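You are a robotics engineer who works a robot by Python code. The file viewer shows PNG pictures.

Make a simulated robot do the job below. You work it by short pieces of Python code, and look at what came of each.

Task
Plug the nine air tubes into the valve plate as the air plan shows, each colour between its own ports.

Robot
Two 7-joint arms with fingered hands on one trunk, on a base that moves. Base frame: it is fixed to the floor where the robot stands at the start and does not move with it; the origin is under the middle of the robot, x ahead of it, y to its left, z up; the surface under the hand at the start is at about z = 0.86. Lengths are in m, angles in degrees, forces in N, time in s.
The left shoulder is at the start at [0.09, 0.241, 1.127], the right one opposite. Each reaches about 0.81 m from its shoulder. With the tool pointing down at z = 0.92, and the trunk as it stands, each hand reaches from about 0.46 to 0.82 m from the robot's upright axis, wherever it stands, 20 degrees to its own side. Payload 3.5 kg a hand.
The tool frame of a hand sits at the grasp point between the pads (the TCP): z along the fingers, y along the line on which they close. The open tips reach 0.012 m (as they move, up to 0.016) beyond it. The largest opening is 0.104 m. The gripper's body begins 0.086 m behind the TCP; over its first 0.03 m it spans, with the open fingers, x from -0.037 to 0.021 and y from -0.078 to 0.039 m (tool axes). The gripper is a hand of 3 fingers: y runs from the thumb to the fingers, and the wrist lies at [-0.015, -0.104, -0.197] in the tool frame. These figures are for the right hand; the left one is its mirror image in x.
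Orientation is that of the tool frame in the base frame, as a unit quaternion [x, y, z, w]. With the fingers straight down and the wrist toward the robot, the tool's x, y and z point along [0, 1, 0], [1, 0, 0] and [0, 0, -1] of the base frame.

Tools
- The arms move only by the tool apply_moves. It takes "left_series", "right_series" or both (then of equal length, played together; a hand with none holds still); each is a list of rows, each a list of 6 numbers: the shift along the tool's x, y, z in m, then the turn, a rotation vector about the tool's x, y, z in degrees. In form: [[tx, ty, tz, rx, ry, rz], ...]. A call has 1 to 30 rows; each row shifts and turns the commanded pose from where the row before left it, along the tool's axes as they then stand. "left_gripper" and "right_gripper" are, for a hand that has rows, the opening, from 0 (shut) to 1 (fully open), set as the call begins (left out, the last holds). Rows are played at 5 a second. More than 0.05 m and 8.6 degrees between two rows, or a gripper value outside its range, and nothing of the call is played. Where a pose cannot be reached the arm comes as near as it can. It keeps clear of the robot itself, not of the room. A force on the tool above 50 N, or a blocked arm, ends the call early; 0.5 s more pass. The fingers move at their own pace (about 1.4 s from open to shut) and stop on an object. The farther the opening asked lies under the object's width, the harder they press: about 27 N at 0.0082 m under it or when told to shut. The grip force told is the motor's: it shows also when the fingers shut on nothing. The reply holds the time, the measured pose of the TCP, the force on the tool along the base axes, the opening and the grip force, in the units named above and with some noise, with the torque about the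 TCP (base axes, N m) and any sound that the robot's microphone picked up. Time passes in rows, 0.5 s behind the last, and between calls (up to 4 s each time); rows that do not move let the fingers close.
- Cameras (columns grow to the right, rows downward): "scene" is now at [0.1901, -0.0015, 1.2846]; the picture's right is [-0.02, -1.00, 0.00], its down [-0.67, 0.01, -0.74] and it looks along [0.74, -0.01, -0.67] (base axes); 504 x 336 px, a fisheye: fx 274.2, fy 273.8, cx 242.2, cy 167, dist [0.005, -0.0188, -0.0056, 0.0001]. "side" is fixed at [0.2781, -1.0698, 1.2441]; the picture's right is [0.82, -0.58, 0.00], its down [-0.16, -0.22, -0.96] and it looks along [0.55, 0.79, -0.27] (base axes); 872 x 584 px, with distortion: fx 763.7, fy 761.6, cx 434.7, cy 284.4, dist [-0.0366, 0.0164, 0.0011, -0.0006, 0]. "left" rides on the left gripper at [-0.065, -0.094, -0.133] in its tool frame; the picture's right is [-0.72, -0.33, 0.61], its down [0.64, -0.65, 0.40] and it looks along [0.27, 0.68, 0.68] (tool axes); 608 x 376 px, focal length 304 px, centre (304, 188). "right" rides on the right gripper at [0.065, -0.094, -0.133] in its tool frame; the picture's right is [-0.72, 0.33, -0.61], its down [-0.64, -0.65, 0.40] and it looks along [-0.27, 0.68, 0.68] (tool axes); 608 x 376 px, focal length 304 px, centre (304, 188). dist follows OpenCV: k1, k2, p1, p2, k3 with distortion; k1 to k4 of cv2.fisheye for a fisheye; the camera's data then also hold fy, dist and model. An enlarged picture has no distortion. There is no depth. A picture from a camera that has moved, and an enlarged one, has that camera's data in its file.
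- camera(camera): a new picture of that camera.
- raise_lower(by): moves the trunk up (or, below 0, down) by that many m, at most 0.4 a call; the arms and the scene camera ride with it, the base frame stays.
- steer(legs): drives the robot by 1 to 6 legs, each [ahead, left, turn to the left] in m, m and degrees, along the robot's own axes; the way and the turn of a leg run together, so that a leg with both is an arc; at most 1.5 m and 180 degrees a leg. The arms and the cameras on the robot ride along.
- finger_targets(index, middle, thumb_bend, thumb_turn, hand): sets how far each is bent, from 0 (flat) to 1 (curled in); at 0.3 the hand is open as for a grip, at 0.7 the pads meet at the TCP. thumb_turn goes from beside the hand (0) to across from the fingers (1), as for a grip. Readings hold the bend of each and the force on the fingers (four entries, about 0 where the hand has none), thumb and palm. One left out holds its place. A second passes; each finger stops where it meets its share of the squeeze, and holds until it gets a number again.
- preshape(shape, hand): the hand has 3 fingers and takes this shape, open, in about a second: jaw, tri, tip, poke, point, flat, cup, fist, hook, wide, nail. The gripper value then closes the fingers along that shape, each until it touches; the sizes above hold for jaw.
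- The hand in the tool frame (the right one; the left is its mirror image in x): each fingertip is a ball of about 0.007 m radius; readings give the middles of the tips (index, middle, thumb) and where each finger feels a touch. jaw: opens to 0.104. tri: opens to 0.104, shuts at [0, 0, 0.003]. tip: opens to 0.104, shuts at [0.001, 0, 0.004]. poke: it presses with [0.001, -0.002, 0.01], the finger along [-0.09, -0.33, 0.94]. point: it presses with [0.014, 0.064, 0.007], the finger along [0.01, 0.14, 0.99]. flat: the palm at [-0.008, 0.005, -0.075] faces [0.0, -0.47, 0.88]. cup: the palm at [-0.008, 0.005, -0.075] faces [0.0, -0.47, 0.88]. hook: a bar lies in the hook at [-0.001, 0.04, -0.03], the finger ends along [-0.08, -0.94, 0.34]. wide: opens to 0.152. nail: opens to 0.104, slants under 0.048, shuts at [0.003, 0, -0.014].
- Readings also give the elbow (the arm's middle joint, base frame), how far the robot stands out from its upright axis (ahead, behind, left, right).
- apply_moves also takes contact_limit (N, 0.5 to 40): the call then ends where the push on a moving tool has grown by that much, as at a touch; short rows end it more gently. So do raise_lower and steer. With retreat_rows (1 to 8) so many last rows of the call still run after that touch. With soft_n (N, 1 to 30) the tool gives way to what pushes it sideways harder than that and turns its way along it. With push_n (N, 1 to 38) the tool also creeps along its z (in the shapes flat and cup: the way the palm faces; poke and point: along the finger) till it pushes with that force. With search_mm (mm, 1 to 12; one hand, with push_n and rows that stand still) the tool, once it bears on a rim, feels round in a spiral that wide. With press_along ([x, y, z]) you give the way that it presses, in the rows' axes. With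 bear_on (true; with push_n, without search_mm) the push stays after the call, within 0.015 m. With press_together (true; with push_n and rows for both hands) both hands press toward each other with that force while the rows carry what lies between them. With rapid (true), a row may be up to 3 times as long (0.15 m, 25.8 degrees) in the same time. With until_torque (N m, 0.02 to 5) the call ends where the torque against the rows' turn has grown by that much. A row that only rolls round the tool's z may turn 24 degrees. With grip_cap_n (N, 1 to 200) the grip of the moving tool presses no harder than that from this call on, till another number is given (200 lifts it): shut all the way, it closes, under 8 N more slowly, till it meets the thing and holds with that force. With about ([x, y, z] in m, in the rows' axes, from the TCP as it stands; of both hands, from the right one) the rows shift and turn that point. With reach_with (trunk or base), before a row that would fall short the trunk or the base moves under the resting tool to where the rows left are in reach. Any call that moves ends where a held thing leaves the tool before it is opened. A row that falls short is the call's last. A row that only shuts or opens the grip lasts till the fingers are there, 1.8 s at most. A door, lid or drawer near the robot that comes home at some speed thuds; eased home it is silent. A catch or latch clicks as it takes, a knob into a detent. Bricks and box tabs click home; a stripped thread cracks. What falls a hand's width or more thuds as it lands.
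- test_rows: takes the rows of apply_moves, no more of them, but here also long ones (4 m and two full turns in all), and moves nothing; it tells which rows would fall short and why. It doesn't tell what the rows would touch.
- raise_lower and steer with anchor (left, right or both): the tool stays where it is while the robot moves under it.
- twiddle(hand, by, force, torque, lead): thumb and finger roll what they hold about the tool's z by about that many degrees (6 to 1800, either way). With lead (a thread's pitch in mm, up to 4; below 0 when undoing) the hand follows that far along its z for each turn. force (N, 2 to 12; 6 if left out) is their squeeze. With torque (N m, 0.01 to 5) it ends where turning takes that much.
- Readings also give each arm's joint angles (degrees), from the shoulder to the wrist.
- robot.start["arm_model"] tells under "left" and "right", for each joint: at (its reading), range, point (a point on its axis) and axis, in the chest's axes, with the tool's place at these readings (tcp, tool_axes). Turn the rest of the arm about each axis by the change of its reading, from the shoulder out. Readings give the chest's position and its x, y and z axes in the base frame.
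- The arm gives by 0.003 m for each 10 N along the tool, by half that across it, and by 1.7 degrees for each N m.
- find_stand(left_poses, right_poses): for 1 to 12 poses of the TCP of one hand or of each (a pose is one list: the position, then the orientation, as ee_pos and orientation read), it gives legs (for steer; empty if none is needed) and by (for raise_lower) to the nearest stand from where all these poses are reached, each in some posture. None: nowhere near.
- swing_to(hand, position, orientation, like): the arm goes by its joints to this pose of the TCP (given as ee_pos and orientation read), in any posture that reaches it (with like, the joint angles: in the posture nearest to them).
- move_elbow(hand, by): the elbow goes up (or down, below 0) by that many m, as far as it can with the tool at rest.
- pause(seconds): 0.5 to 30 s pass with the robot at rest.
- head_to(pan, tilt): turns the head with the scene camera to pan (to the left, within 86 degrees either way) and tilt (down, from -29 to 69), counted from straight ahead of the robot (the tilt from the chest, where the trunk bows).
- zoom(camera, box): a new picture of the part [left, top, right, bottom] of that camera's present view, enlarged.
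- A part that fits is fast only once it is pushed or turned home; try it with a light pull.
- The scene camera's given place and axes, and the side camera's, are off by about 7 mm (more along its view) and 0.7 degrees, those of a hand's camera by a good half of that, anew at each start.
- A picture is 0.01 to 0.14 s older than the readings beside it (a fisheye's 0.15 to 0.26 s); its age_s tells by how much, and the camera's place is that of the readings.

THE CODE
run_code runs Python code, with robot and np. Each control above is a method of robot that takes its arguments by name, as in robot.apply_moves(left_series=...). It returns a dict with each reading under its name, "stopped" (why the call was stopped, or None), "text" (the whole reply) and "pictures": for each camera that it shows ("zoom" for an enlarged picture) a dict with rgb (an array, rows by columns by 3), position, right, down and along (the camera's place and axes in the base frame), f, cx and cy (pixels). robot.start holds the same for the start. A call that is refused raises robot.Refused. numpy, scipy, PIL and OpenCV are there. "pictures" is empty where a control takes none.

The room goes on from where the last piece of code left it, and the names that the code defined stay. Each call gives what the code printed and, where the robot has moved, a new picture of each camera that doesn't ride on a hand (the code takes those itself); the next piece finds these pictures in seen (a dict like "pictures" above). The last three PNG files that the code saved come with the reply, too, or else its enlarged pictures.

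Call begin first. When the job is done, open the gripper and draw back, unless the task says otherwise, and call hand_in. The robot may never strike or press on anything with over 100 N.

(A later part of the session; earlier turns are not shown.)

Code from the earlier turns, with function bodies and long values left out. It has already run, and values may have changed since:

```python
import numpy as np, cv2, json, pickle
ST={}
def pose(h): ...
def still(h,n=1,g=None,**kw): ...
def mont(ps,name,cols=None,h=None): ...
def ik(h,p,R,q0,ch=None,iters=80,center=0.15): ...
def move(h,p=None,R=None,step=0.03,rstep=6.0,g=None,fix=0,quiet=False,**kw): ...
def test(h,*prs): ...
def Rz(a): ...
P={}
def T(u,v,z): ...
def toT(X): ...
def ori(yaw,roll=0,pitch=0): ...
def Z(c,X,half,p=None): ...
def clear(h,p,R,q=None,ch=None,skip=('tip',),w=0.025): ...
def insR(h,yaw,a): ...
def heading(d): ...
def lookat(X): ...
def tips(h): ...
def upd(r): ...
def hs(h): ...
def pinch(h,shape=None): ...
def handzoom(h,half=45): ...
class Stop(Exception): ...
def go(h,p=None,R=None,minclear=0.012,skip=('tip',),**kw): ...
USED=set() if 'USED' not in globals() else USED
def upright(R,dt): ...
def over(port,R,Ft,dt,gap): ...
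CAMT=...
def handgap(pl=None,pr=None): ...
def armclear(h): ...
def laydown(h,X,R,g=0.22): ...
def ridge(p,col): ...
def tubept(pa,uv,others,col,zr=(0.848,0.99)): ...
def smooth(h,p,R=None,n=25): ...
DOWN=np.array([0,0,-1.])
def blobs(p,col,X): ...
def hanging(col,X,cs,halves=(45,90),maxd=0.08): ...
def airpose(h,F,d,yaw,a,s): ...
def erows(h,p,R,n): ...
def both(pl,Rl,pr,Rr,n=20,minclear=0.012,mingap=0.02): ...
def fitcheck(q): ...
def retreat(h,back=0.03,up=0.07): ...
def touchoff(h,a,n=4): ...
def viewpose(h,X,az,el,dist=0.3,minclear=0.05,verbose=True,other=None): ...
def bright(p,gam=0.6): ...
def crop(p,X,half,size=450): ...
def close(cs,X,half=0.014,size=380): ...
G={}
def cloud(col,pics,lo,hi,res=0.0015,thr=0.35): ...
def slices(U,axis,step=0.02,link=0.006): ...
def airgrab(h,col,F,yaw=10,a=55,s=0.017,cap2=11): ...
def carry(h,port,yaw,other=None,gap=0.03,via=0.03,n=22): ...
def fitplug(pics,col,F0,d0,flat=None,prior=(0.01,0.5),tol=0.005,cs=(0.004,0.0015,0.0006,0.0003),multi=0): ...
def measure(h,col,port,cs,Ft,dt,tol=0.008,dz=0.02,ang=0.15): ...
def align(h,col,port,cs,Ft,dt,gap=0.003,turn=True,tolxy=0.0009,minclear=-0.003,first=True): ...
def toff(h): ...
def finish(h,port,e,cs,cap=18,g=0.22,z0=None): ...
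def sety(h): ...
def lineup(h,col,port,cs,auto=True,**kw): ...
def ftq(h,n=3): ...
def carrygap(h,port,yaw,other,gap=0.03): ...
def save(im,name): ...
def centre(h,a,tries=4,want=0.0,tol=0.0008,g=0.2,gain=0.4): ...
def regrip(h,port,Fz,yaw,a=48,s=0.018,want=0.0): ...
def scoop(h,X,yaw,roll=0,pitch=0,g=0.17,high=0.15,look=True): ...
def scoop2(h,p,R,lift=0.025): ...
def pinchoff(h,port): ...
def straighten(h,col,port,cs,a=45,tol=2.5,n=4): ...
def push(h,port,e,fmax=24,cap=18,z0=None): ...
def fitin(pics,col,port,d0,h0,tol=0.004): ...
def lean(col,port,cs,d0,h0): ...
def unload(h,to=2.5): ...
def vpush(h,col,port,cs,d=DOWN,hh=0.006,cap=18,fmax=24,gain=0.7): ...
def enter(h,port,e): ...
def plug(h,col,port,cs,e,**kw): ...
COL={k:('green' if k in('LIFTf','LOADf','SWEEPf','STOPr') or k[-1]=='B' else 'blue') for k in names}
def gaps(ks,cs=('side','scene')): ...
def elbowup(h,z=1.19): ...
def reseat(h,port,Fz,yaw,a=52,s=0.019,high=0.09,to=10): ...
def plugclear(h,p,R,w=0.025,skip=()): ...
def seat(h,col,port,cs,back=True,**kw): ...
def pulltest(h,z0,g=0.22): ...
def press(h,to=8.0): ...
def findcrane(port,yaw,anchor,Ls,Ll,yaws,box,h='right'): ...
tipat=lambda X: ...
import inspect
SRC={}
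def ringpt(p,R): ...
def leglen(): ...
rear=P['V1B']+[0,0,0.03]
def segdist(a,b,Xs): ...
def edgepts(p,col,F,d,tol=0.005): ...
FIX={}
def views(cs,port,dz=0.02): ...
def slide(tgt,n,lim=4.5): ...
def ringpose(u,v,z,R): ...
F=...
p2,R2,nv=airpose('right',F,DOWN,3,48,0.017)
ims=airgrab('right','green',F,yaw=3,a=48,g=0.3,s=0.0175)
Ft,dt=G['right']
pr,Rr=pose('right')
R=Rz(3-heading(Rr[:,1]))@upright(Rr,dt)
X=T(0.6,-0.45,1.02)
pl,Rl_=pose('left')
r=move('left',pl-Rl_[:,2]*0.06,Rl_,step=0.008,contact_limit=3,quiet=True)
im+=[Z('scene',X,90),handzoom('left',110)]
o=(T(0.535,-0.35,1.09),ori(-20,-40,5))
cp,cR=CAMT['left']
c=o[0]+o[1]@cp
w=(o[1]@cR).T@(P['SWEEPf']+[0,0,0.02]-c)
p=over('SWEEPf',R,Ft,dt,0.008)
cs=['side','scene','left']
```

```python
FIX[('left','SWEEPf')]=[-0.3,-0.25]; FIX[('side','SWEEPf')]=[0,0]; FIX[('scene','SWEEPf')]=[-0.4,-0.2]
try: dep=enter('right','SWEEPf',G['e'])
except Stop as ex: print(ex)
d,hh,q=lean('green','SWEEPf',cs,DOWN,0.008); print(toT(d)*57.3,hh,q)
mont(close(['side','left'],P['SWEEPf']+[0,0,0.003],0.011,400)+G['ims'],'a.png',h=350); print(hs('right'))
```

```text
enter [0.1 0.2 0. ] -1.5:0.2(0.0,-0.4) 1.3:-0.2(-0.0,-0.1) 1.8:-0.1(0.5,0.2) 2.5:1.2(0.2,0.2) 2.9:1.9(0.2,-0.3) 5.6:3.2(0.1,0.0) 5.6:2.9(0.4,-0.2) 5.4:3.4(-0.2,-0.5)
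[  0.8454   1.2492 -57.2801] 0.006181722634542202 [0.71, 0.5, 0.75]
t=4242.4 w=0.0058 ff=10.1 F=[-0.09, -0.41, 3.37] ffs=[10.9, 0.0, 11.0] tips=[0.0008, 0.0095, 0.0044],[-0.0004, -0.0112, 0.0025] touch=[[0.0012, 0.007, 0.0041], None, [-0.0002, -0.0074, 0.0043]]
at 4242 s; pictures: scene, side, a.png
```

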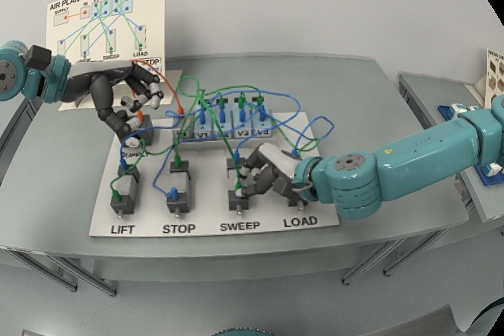

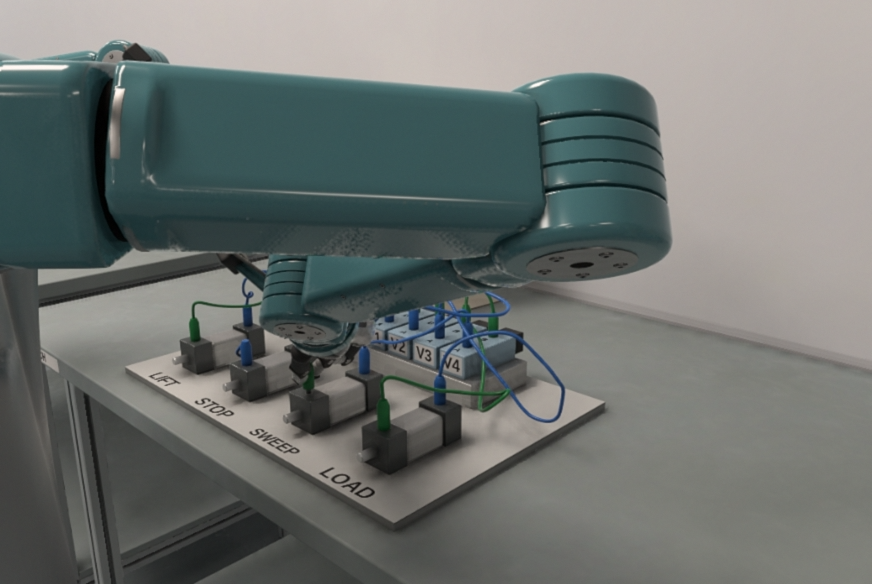

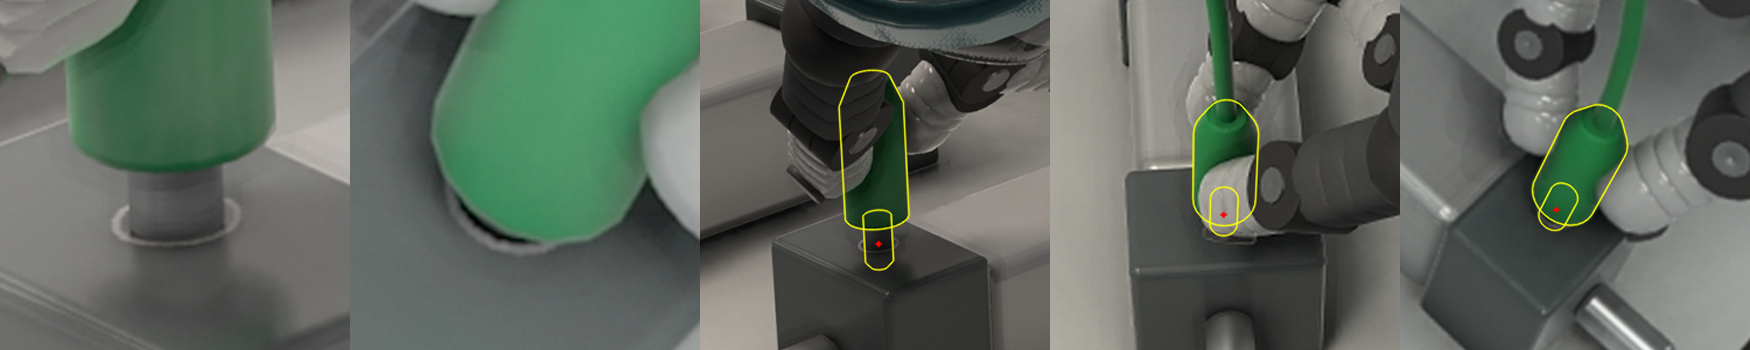

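```python
seat('right','green','SWEEPf',cs,back=True,hh=0.0062,fmax=20); print(hs('right'),sorted(USED))
```

```text
vpush h6.2(1,1)>4.9(0.1,-0.2)[-0] h5.6(1,1)>6.2(-0.8,0.1)[1] h5.3(1,-1)>8.0(-1.5,-0.4)[1] h4.1(0,-2)>10.0(-0.8,0.0)[1] h3.7(-1,-1)>10.5(-0.3,-0.2)[0] h3.2(-2,-3)>11.0(0.6,0.2)[0] h3.1(-2,-2)>8.8(1.1,0.6)[1] h1.2(-1,2)>10.2(0.8,-0.2)[1] SNAP
pull 11.5:5.6 11.4:3.0 10.6:0.1 10.4:-0.1 9.7:-0.5 9.2:-3.0 HOLDS
press -0.4 0.4 3.9 6.0 8.0 8.9 9.7 12.1
t=4278.5 w=0.0244 ff=0.2 F=[0.4, 0.2, 0.8] ffs=[0.0, 0.1, 0.0] tips=[0.0013, 0.018, 0.0034],[0.0002, -0.02, 0.0038] touch=None ['IN', 'LIFTf', 'LIFTr', 'LOADf', 'LOADr', 'STOPf', 'STOPr', 'SUP', 'SWEEPf', 'SWEEPr', 'V1A', 'V1B', 'V2A', 'V2B', 'V3A', 'V3B', 'V4A', 'V4B']
at 4279 s; pictures: scene, side, a.png
```

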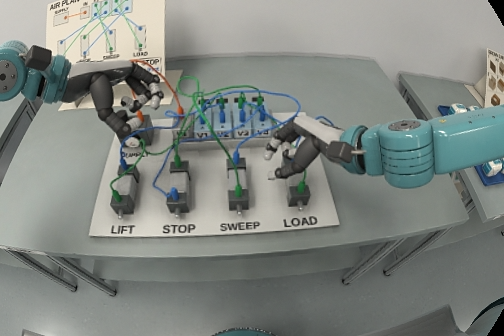

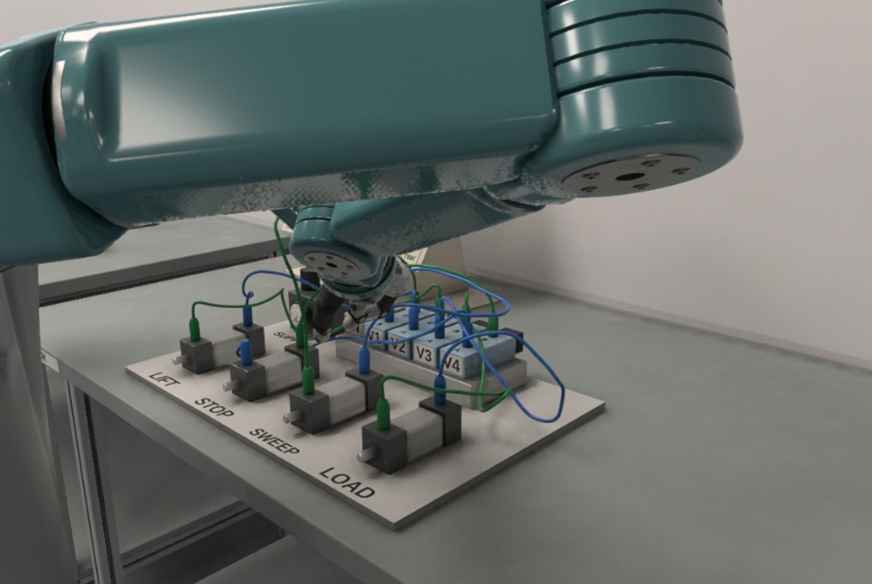

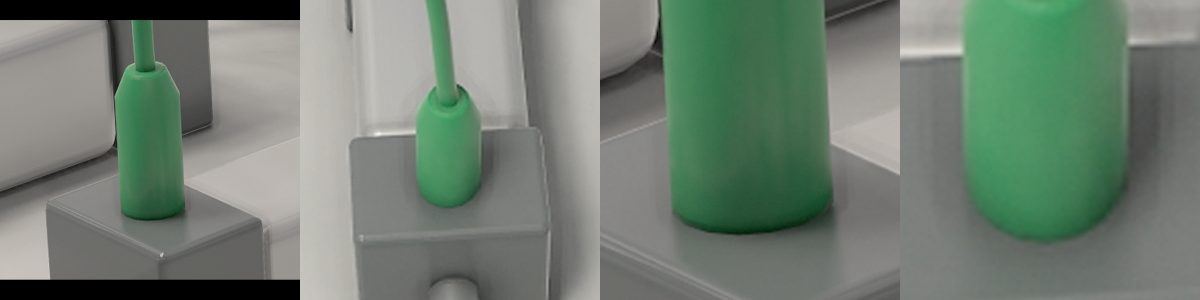

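```python
go('right',T(0.52,-0.66,1.12),insR('right',5,55),quiet=True); go('right',T(0.55,-0.75,1.32),ori(30,10,-10),g=0.33,quiet=True)
go('left',T(0.55,-0.22,1.27),ori(-25,-10,-10),quiet=True)
X=T(0.64,-0.42,0.95); lookat(X)
save(Z('scene',X,105),'a.png')
mont([Z('side',X,230)],'b.png')
Xb=T(0.92,-0.09,1.06); lookat(Xb); mont([Z('scene',Xb,70)],'c.png',h=800)
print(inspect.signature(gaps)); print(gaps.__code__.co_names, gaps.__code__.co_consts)
```

```text
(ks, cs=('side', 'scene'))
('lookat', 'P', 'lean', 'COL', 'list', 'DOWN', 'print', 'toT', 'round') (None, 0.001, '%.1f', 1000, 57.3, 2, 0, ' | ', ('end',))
at 4287 s; pictures: scene, side, a.png, b.png, c.png
```

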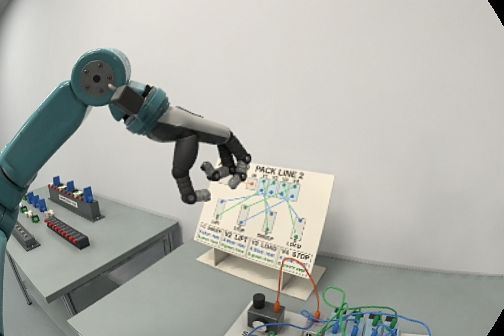

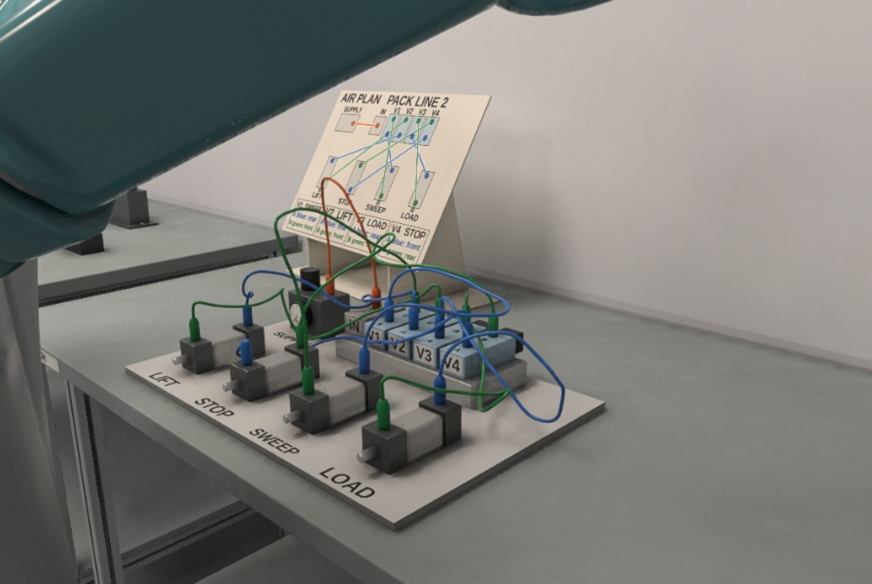

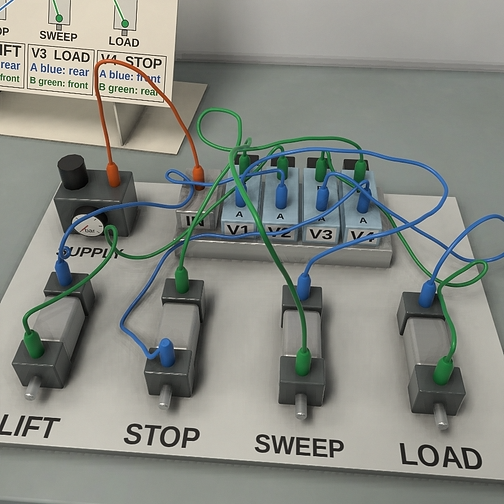

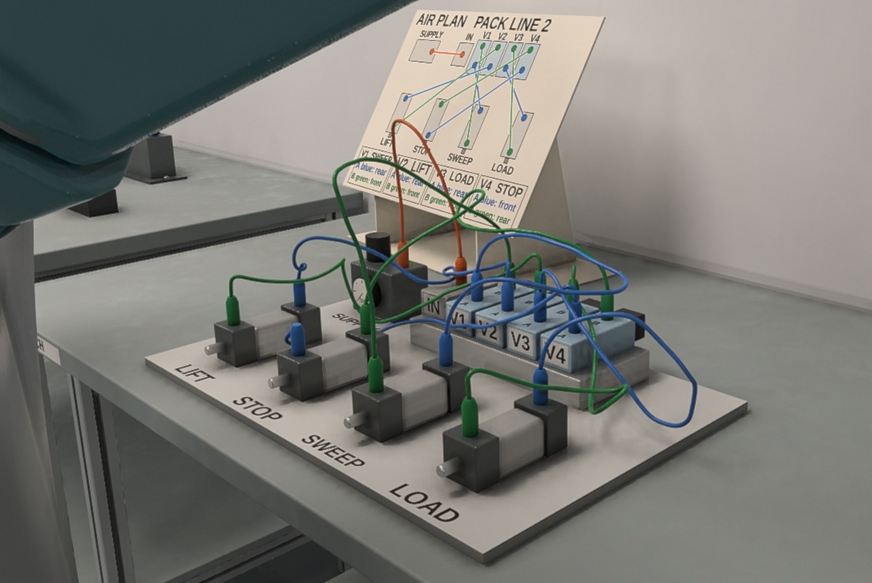

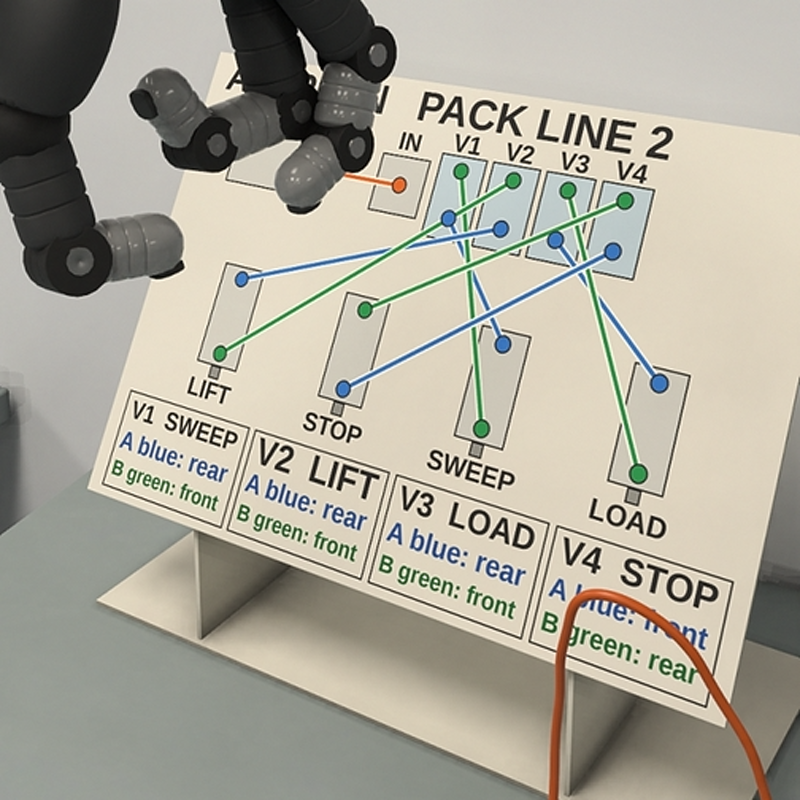

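```python
FIX.clear(); print(COL)
order=['SUP','IN','V1A','V2A','V3A','V4A','V1B','V2B','V3B','V4B','LIFTr','STOPr','SWEEPr','LOADr','LIFTf','STOPf','SWEEPf','LOADf']
gaps(order)
ims=[]
for k in order:
    im=np.ascontiguousarray(close(['side'],P[k]+[0,0,0.006],0.014,260)[0]); cv2.putText(im,k,(5,20),0,0.7,(255,255,0),2); ims.append(im)
mont(ims,'a.png',cols=6)
```

```text
{'SUP': 'orange', 'IN': 'orange', 'V1A': 'blue', 'V1B': 'green', 'V2A': 'blue', 'V2B': 'green', 'V3A': 'blue', 'V3B': 'green', 'V4A': 'blue', 'V4B': 'green', 'LIFTr': 'blue', 'LIFTf': 'green', 'STOPr': 'green', 'STOPf': 'blue', 'SWEEPr': 'blue', 'SWEEPf': 'green', 'LOADr': 'blue', 'LOADf': 'green'}
SUP 0.6 [2. 4.] [0.65, 0.56] | IN 0.9 [-1. -1.] [0.64, 0.75] | V1A -0.4 [-0.  0.] [0.76, 0.64] | V2A -0.2 [-0. -0.] [0.78, 0.96] | V3A -0.3 [ 0. -0.] [0.83, 0.93] | V4A -0.3 [-0.  2.] [0.67, 0.86] | V1B 2.5 [ 5. -2.] [0, 0.63] | V2B 2.5 [ 7. -1.] [0, 0.72] | V3B -0.4 [-1. -1.] [0.57, 0.74] | V4B -0.5 [-1. -2.] [0.61, 0.82] | LIFTr 0.1 [-1. -0.] [0.85, 0.97] | STOPr 0.1 [1. 2.] [0.48, 0.78] | SWEEPr -0.1 [-1.  2.] [0.97, 0.9] | LOADr -0.6 [-1. -1.] [0.72, 0.91] | LIFTf 0.1 [1. 1.] [0.95, 0.75] | STOPf 0.0 [2. 2.] [0.89, 0.58] | SWEEPf -0.2 [1. 1.] [0.95, 0.8] | LOADf -0.5 [ 0. -1.] [0.97, 0.9] |
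at 4308 s; pictures: scene, side, a.png
```

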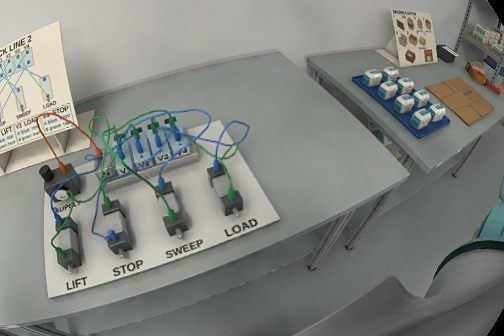

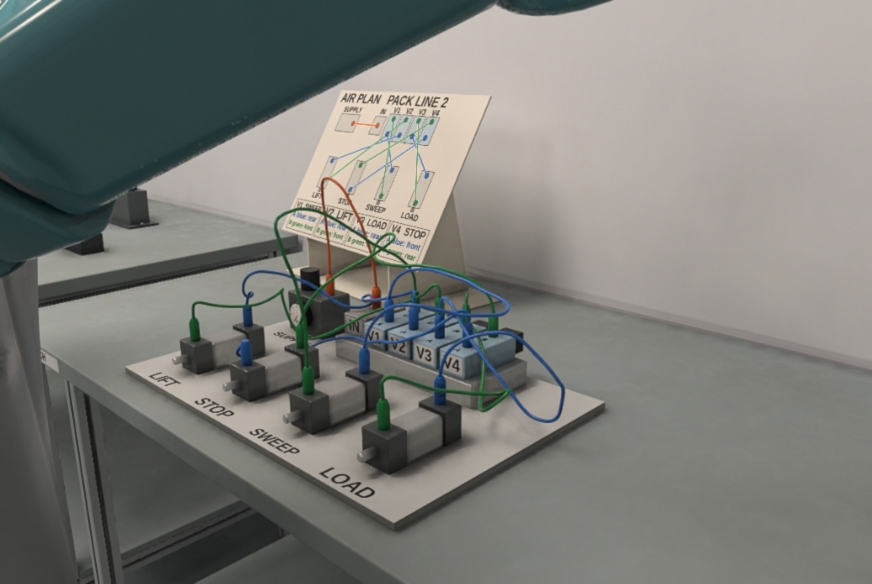

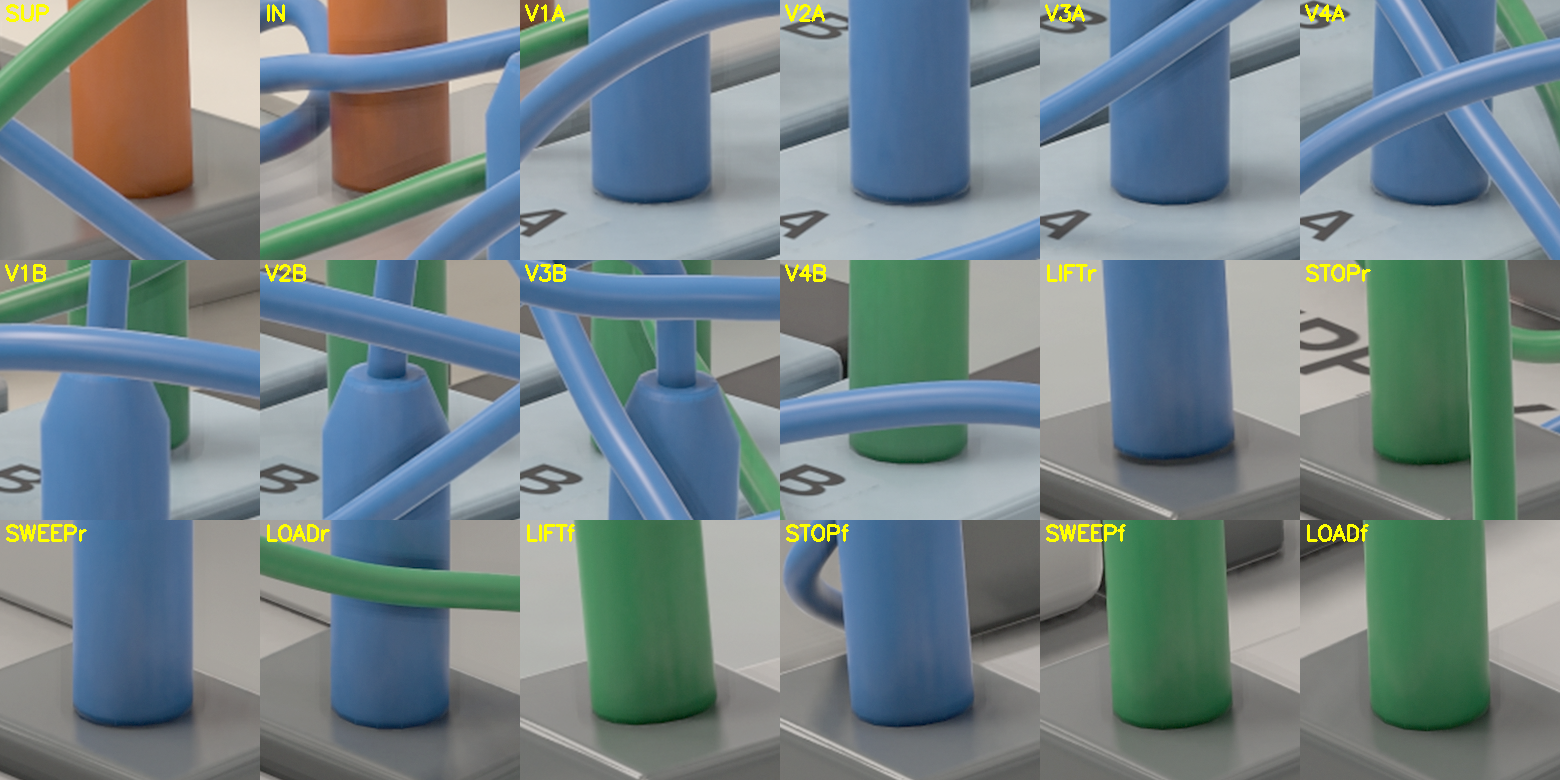

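```python
Xv=T(0.755,-0.44,0.93); VP=None
for az,el,ds in ((-55,25,0.25),(-65,25,0.25),(-65,30,0.22),(-72,28,0.25)):
    try: VP=viewpose('right',Xv,az,el,dist=ds,minclear=0.06); print(az,el,ds,plugclear('right',*VP)); break
    except Stop as ex: print(az,el,ex)
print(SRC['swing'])
```

```text
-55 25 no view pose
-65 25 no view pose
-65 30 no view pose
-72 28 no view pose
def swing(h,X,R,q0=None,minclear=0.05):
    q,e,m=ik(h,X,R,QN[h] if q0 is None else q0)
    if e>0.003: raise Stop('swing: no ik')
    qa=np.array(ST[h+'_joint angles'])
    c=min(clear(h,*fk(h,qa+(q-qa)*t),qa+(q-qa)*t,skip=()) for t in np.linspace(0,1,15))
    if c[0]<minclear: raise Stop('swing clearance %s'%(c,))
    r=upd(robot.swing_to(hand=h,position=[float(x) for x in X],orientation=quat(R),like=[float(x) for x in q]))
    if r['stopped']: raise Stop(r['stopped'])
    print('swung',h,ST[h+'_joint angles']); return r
at 4308 s; pictures: none, as the robot has not moved
```

```python
VP={}
for h,L in (('right',((-112,25,0.32),(-112,30,0.36),(-112,22,0.42))),('left',((112,25,0.38),(105,28,0.42),(80,28,0.36)))):
    for az,el,ds in L:
        try: VP[h]=viewpose(h,Xv,az,el,dist=ds,minclear=0.07); print(h,az,el,ds,plugclear(h,*VP[h])); break
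        except Stop as ex: print(h,az,el,ex)
```

```text
view [ 0.7812 -0.6381  0.9783] [ 0.2  0.4 -0.9] [ 65.  28. -34.  57.  90. -57. -45.] 51 (0.0757, 0.484)
right -112 25 0.32 (0.0879, 'tip', 'V4B')
view [ 0.7697 -0.2166  1.0607] [ 0.55 -0.32 -0.77] [ 64.  34. -26.  65.  97. -63. -78.] 52 (0.0935, 0.547)
left 112 25 0.38 (0.1073, 'tip', 'SUP')
at 4308 s; pictures: none, as the robot has not moved
```

```python
VP['right']=viewpose('right',Xv,-110,27,dist=0.43,minclear=0.09)
VP['left']=viewpose('left',Xv,108,27,dist=0.47,minclear=0.09)
for h in ('right','left'):
    go(h,VP[h][0]+[0,0,0.1],VP[h][1],g=0.2,quiet=True); go(h,*VP[h],quiet=True)
ims=[]
for h in ('right','left'):
    for k in ['IN','V1B','V2B','V3B','V4B']:
        im=np.ascontiguousarray(crop(bright(Z(h,P[k]+[0,0,0.008],24)),P[k]+[0,0,0.008],0.018,310)); cv2.putText(im,k,(5,20),0,0.7,(255,255,0),2); ims.append(im)
mont(ims,'a.png',cols=5)
mont([Z('right',Xv,90),Z('left',Xv,90)],'b.png',h=480)
```

```text
view [ 0.6945 -0.7359  0.9781] [-0.24  0.61 -0.75] [ 60.  41. -28.  61.  92. -77.  -3.] 38 (0.1185, 0.567)
view [ 0.7288 -0.1089  1.0185] [-0.08 -0.48 -0.87] [ 79.  35. -29.  31.  93. -84. -42.] 29 (0.0925, 0.685)
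at 4316 s; pictures: scene, side, a.png, b.png
```

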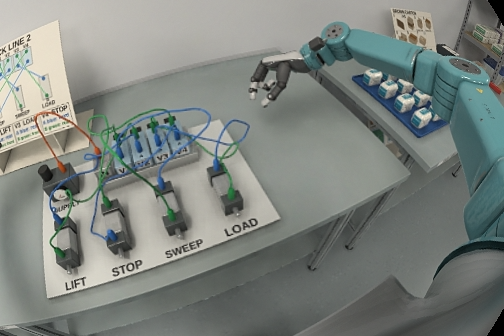

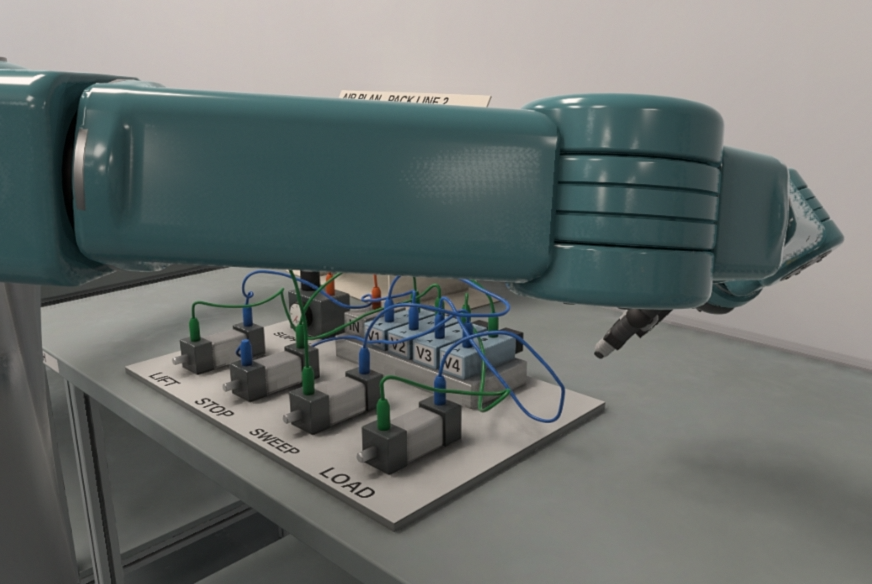

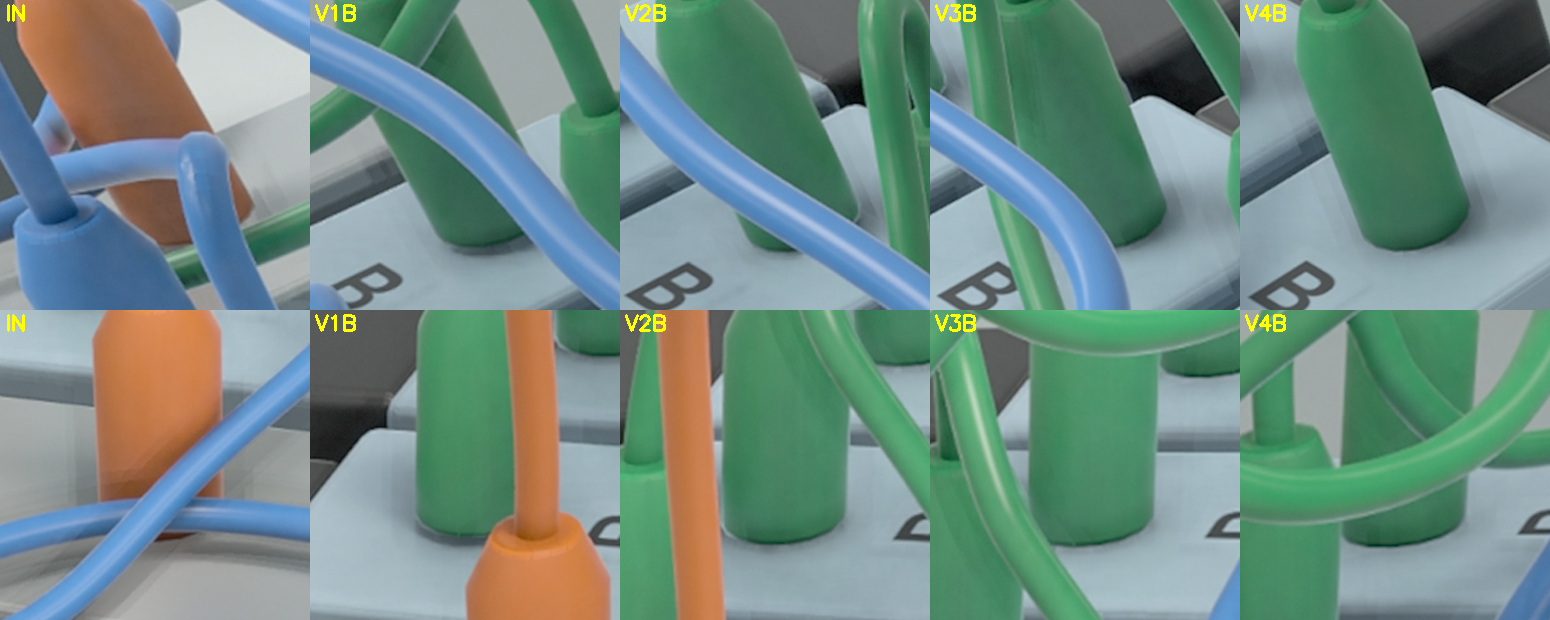

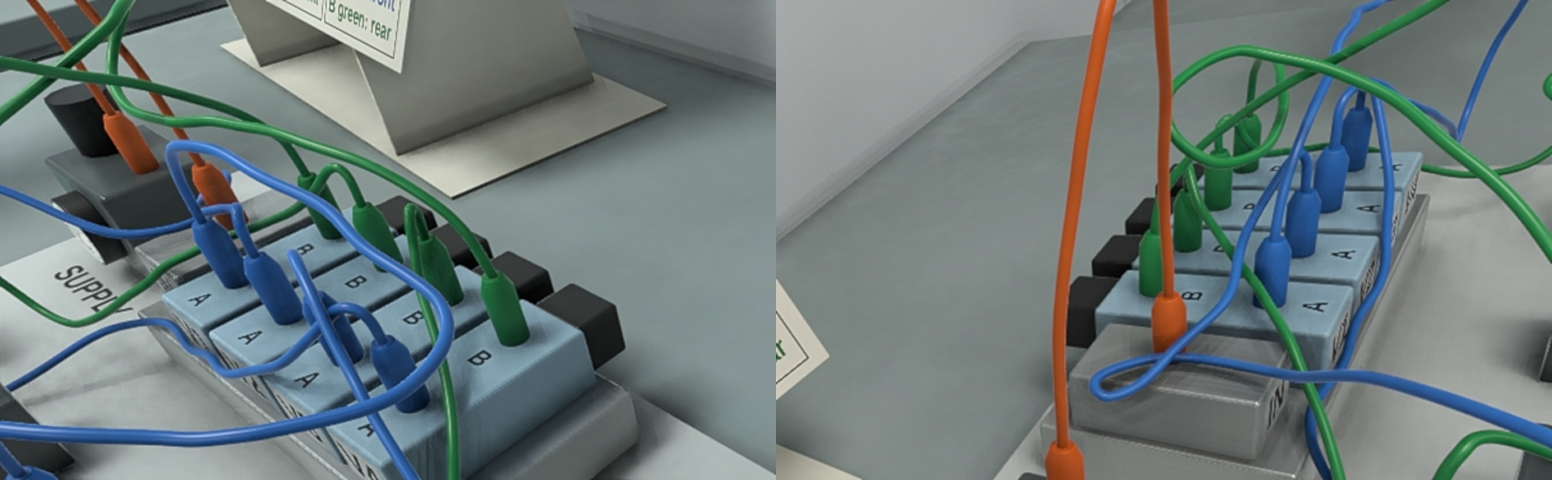

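```python
for k in ('V1B','V2B','V3B','IN','SUP'):
    d,hh,q=lean(COL[k],k,['left','right'] if k!='SUP' else ['right','scene'],DOWN,0.001); print(k,round(hh*1000,1),(toT(d)*57.3)[:2].round(),q)
go('right',VP['right'][0]+[0,0,0.15],VP['right'][1],quiet=True); go('right',T(0.55,-0.75,1.32),ori(30,10,-10),g=0.33,quiet=True)
go('left',VP['left'][0]+[0,0,0.1],VP['left'][1],quiet=True)
Xs=T(0.55,-0.335,0.915)
vp=viewpose('left',Xs,115,45,dist=0.33,minclear=0.09); go('left',*vp,quiet=True); lookat(Xs)
mont([Z('left',Xs,70),Z('scene',Xs,40),Z('side',Xs,55)],'a.png',h=450)
```

```text
V1B 1.6 [2. 5.] [0.26, 0.32]
V2B 0.8 [2. 4.] [0.59, 0.57]
V3B 0.6 [2. 4.] [0.55, 0.45]
IN 0.9 [0. 1.] [0.58, 0.63]
SUP -0.1 [2. 0.] [0.44, 0.66]
view [ 0.5671 -0.2009  1.0418] [ 0.04 -0.39 -0.92] [ 39.  62. -17. 109. 103. -64. -19.] 35 (0.1264, 0.549)
at 4324 s; pictures: scene, side, a.png
```

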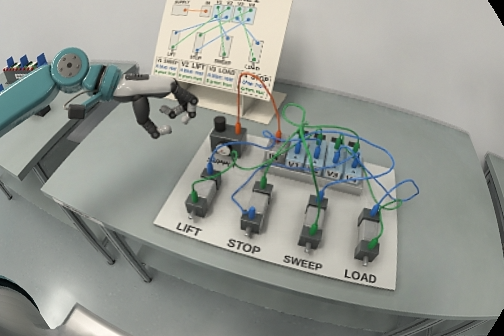

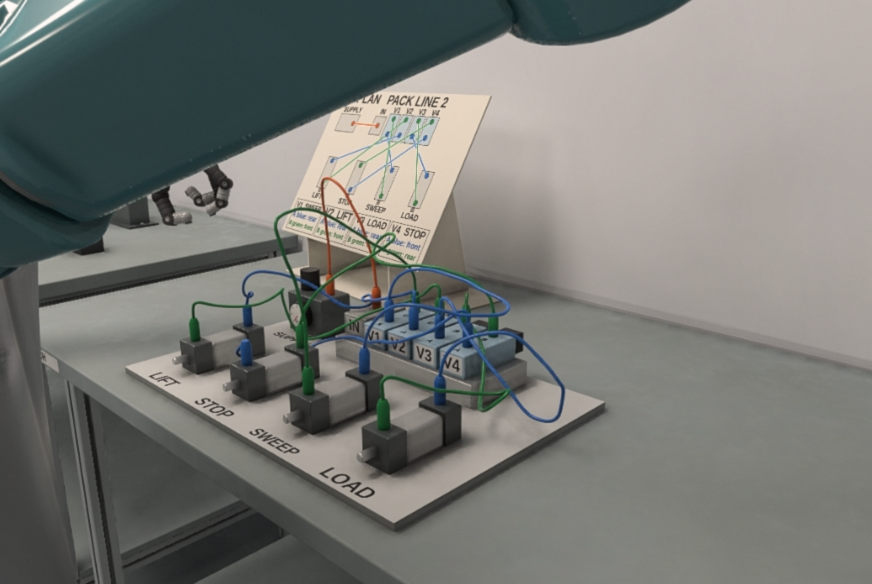

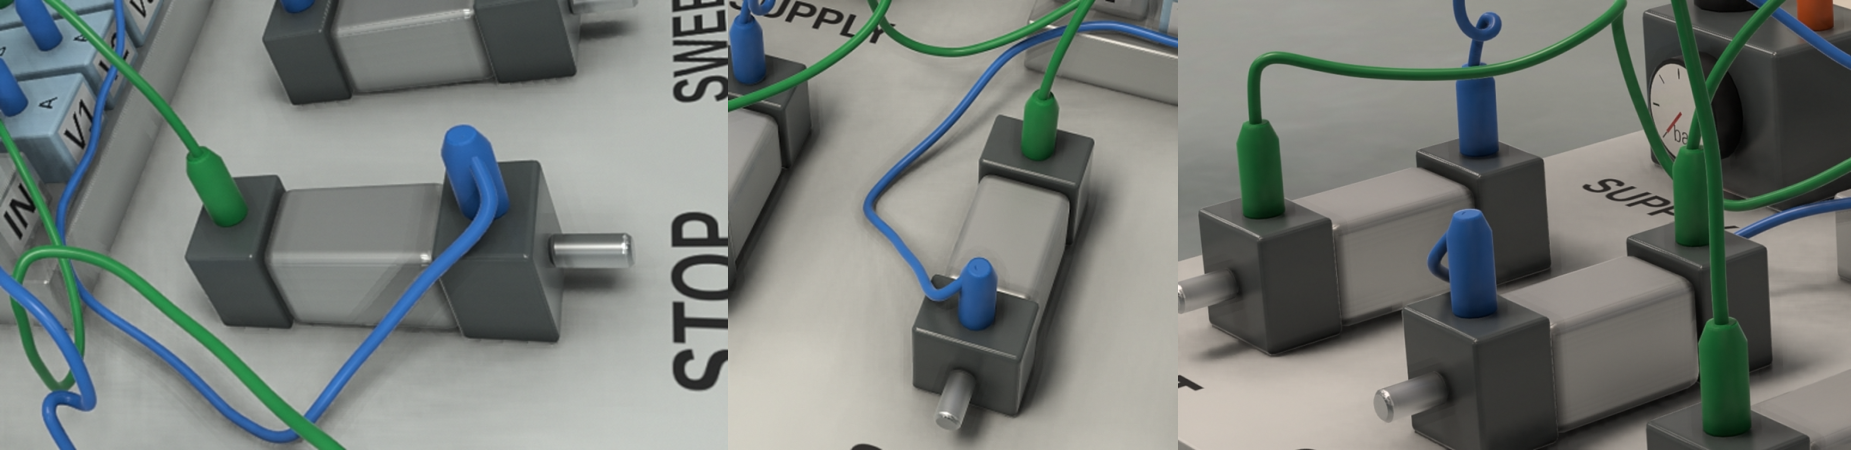

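```python
pics=[Z('left',Xs,70),Z('scene',Xs,40)]
k=376/450
for uv in ((490,205),(470,238),(435,270),(400,310),(365,350),(330,392),(290,436),(220,400),(150,340)):
    c=tubept(pics[0],(uv[0]*k,uv[1]*k),[pics[1]],'blue',zr=(0.86,0.94)); print(uv,[(toT(x).round(4).tolist(),s) for x,s in c])
print(toT(P['STOPf']),toT(P['LIFTf']),toT(P['STOPr']))
```

```text
(490, 205) [([0.521, -0.3498, 0.9092], 1.52), ([0.5189, -0.343, 0.9164], 1.26), ([0.5167, -0.3362, 0.9236], 0.95)]
(470, 238) [([0.5254, -0.3483, 0.8969], 1.52), ([0.5219, -0.3378, 0.9086], 1.1)]
(435, 270) [([0.5366, -0.3453, 0.8855], 1.52), ([0.5341, -0.339, 0.893], 1.28), ([0.5309, -0.3309, 0.9026], 0.99)]
(400, 310) [([0.5526, -0.3406, 0.8681], 1.52), ([0.5512, -0.3376, 0.872], 1.36), ([0.5437, -0.3218, 0.8924], 0.97)]
(365, 350) [([0.5553, -0.313, 0.8825], 0.92), ([0.555, -0.3126, 0.8831], 0.91)]
(330, 392) [([0.5664, -0.3018, 0.8744], 1.03)]
(290, 436) [([0.58, -0.2908, 0.8648], 0.9)]
(220, 400) [([0.6023, -0.2969, 0.8669], 1.02)]
(150, 340) [([0.6306, -0.3137, 0.8786], 0.98)]
[ 0.5231 -0.3533  0.9008] [ 0.523  -0.2332  0.9008] [ 0.6021 -0.3533  0.9008]
at 4324 s; pictures: 6823_zoom.png, 6825_zoom.png
```

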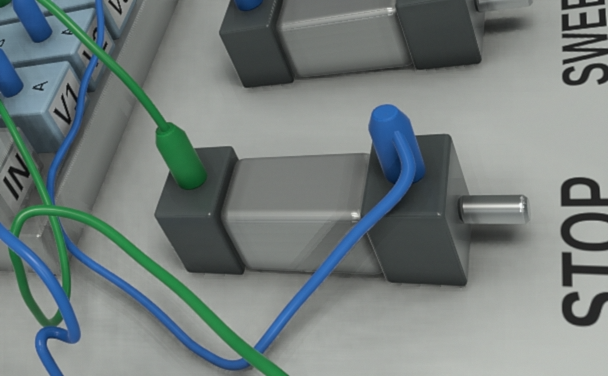

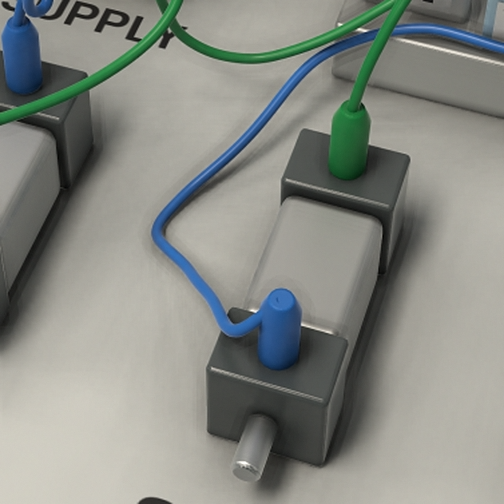

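```python
upd(robot.preshape(shape='tip',hand='left')); still('left',5,g=0.14); print(hs('left')); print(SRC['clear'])
Xt=T(0.5555,-0.3125,0.8822); out=[]
for yaw in (-45,-30,-15):
    for roll in (-25,-12,0):
        for pit in (0,12):
            Rn=ori(yaw,roll,pit); pn=Xt+Rn[:,2]*0.008-Rn@pinch('left')
            q,e,m=ik('left',pn,Rn,np.array(ST['left_joint angles'],float),iters=50)
            out.append((clear('left',pn,Rn,q,w=0.015,skip=('tip',)),clear('left',pn,Rn,q,w=0.015,skip=()),plugclear('left',pn,Rn,w=0.015),(yaw,roll,pit),round(e,3),round(m)))
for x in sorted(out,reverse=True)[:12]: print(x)
```

```text
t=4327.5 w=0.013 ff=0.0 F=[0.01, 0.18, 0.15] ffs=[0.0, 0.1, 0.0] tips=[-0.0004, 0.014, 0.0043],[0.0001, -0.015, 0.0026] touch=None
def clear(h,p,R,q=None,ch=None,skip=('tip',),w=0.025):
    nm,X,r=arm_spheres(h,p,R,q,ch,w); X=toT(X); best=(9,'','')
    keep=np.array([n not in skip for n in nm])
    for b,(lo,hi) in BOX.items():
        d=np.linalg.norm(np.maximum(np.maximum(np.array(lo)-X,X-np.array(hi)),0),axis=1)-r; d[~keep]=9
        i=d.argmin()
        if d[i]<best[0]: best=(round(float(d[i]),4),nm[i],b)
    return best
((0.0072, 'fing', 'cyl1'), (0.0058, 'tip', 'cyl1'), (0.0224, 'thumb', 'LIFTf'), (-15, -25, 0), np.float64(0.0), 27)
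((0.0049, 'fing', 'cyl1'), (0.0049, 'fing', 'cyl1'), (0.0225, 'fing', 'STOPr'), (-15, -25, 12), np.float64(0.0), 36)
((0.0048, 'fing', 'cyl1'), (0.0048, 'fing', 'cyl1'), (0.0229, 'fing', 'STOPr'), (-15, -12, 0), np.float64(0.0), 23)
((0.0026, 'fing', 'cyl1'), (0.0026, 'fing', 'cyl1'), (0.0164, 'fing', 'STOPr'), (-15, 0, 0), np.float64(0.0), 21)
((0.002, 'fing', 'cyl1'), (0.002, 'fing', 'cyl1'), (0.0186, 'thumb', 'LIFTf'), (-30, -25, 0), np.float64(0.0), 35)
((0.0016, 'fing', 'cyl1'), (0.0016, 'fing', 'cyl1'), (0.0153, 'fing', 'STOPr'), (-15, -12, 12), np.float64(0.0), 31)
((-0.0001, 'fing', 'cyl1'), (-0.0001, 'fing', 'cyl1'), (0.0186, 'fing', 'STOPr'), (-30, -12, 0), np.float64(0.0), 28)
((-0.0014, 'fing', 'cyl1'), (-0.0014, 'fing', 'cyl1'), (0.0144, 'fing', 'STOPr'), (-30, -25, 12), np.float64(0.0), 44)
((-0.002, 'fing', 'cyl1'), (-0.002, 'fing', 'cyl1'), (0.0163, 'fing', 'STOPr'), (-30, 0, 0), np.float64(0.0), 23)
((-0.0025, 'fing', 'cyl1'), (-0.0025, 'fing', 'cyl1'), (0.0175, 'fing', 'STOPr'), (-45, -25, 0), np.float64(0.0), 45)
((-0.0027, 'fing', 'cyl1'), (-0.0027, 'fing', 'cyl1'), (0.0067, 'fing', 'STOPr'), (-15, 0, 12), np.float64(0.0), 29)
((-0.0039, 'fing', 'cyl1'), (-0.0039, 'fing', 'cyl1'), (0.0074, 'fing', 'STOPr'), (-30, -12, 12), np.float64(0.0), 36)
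at 4328 s; pictures: scene, side
```

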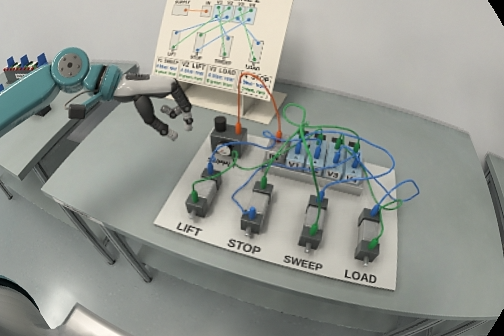

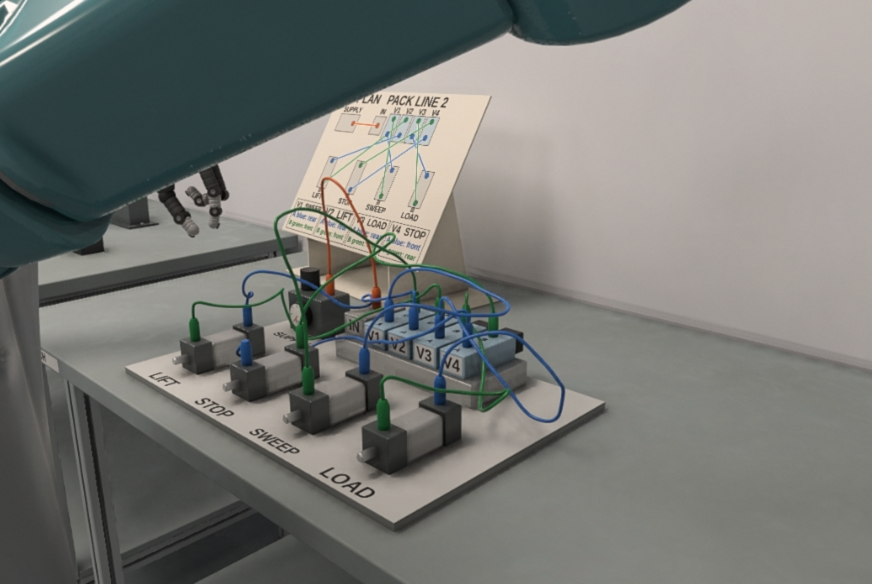

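```python
Rn=ori(-18,-22,2); pn=Xt+Rn[:,2]*0.008-Rn@pinch('left')
go('left',pn+[0,0,0.16]+T(0,0.01,0)-T(0,0,0),Rn,g=0.17,quiet=True)
for w in (pn-Rn[:,2]*0.03+[0,0,0.02],pn-Rn[:,2]*0.022):
    r=move('left',w,Rn,step=0.008,contact_limit=3,quiet=True); print(r['stopped'])
move('left',w,Rn,fix=1,quiet=True); lookat(Xt)
mont([Z('scene',Xt,30),handzoom('left',60),Z('side',Xt+[0,0,0.04],70)],'a.png',h=450); print(toT(tips('left')[0]),toT(tips('left')[2]))
```

```text
None
None
[ 0.5744 -0.3134  0.8933] [ 0.5432 -0.302   0.8957]
at 4338 s; pictures: scene, side, a.png
```

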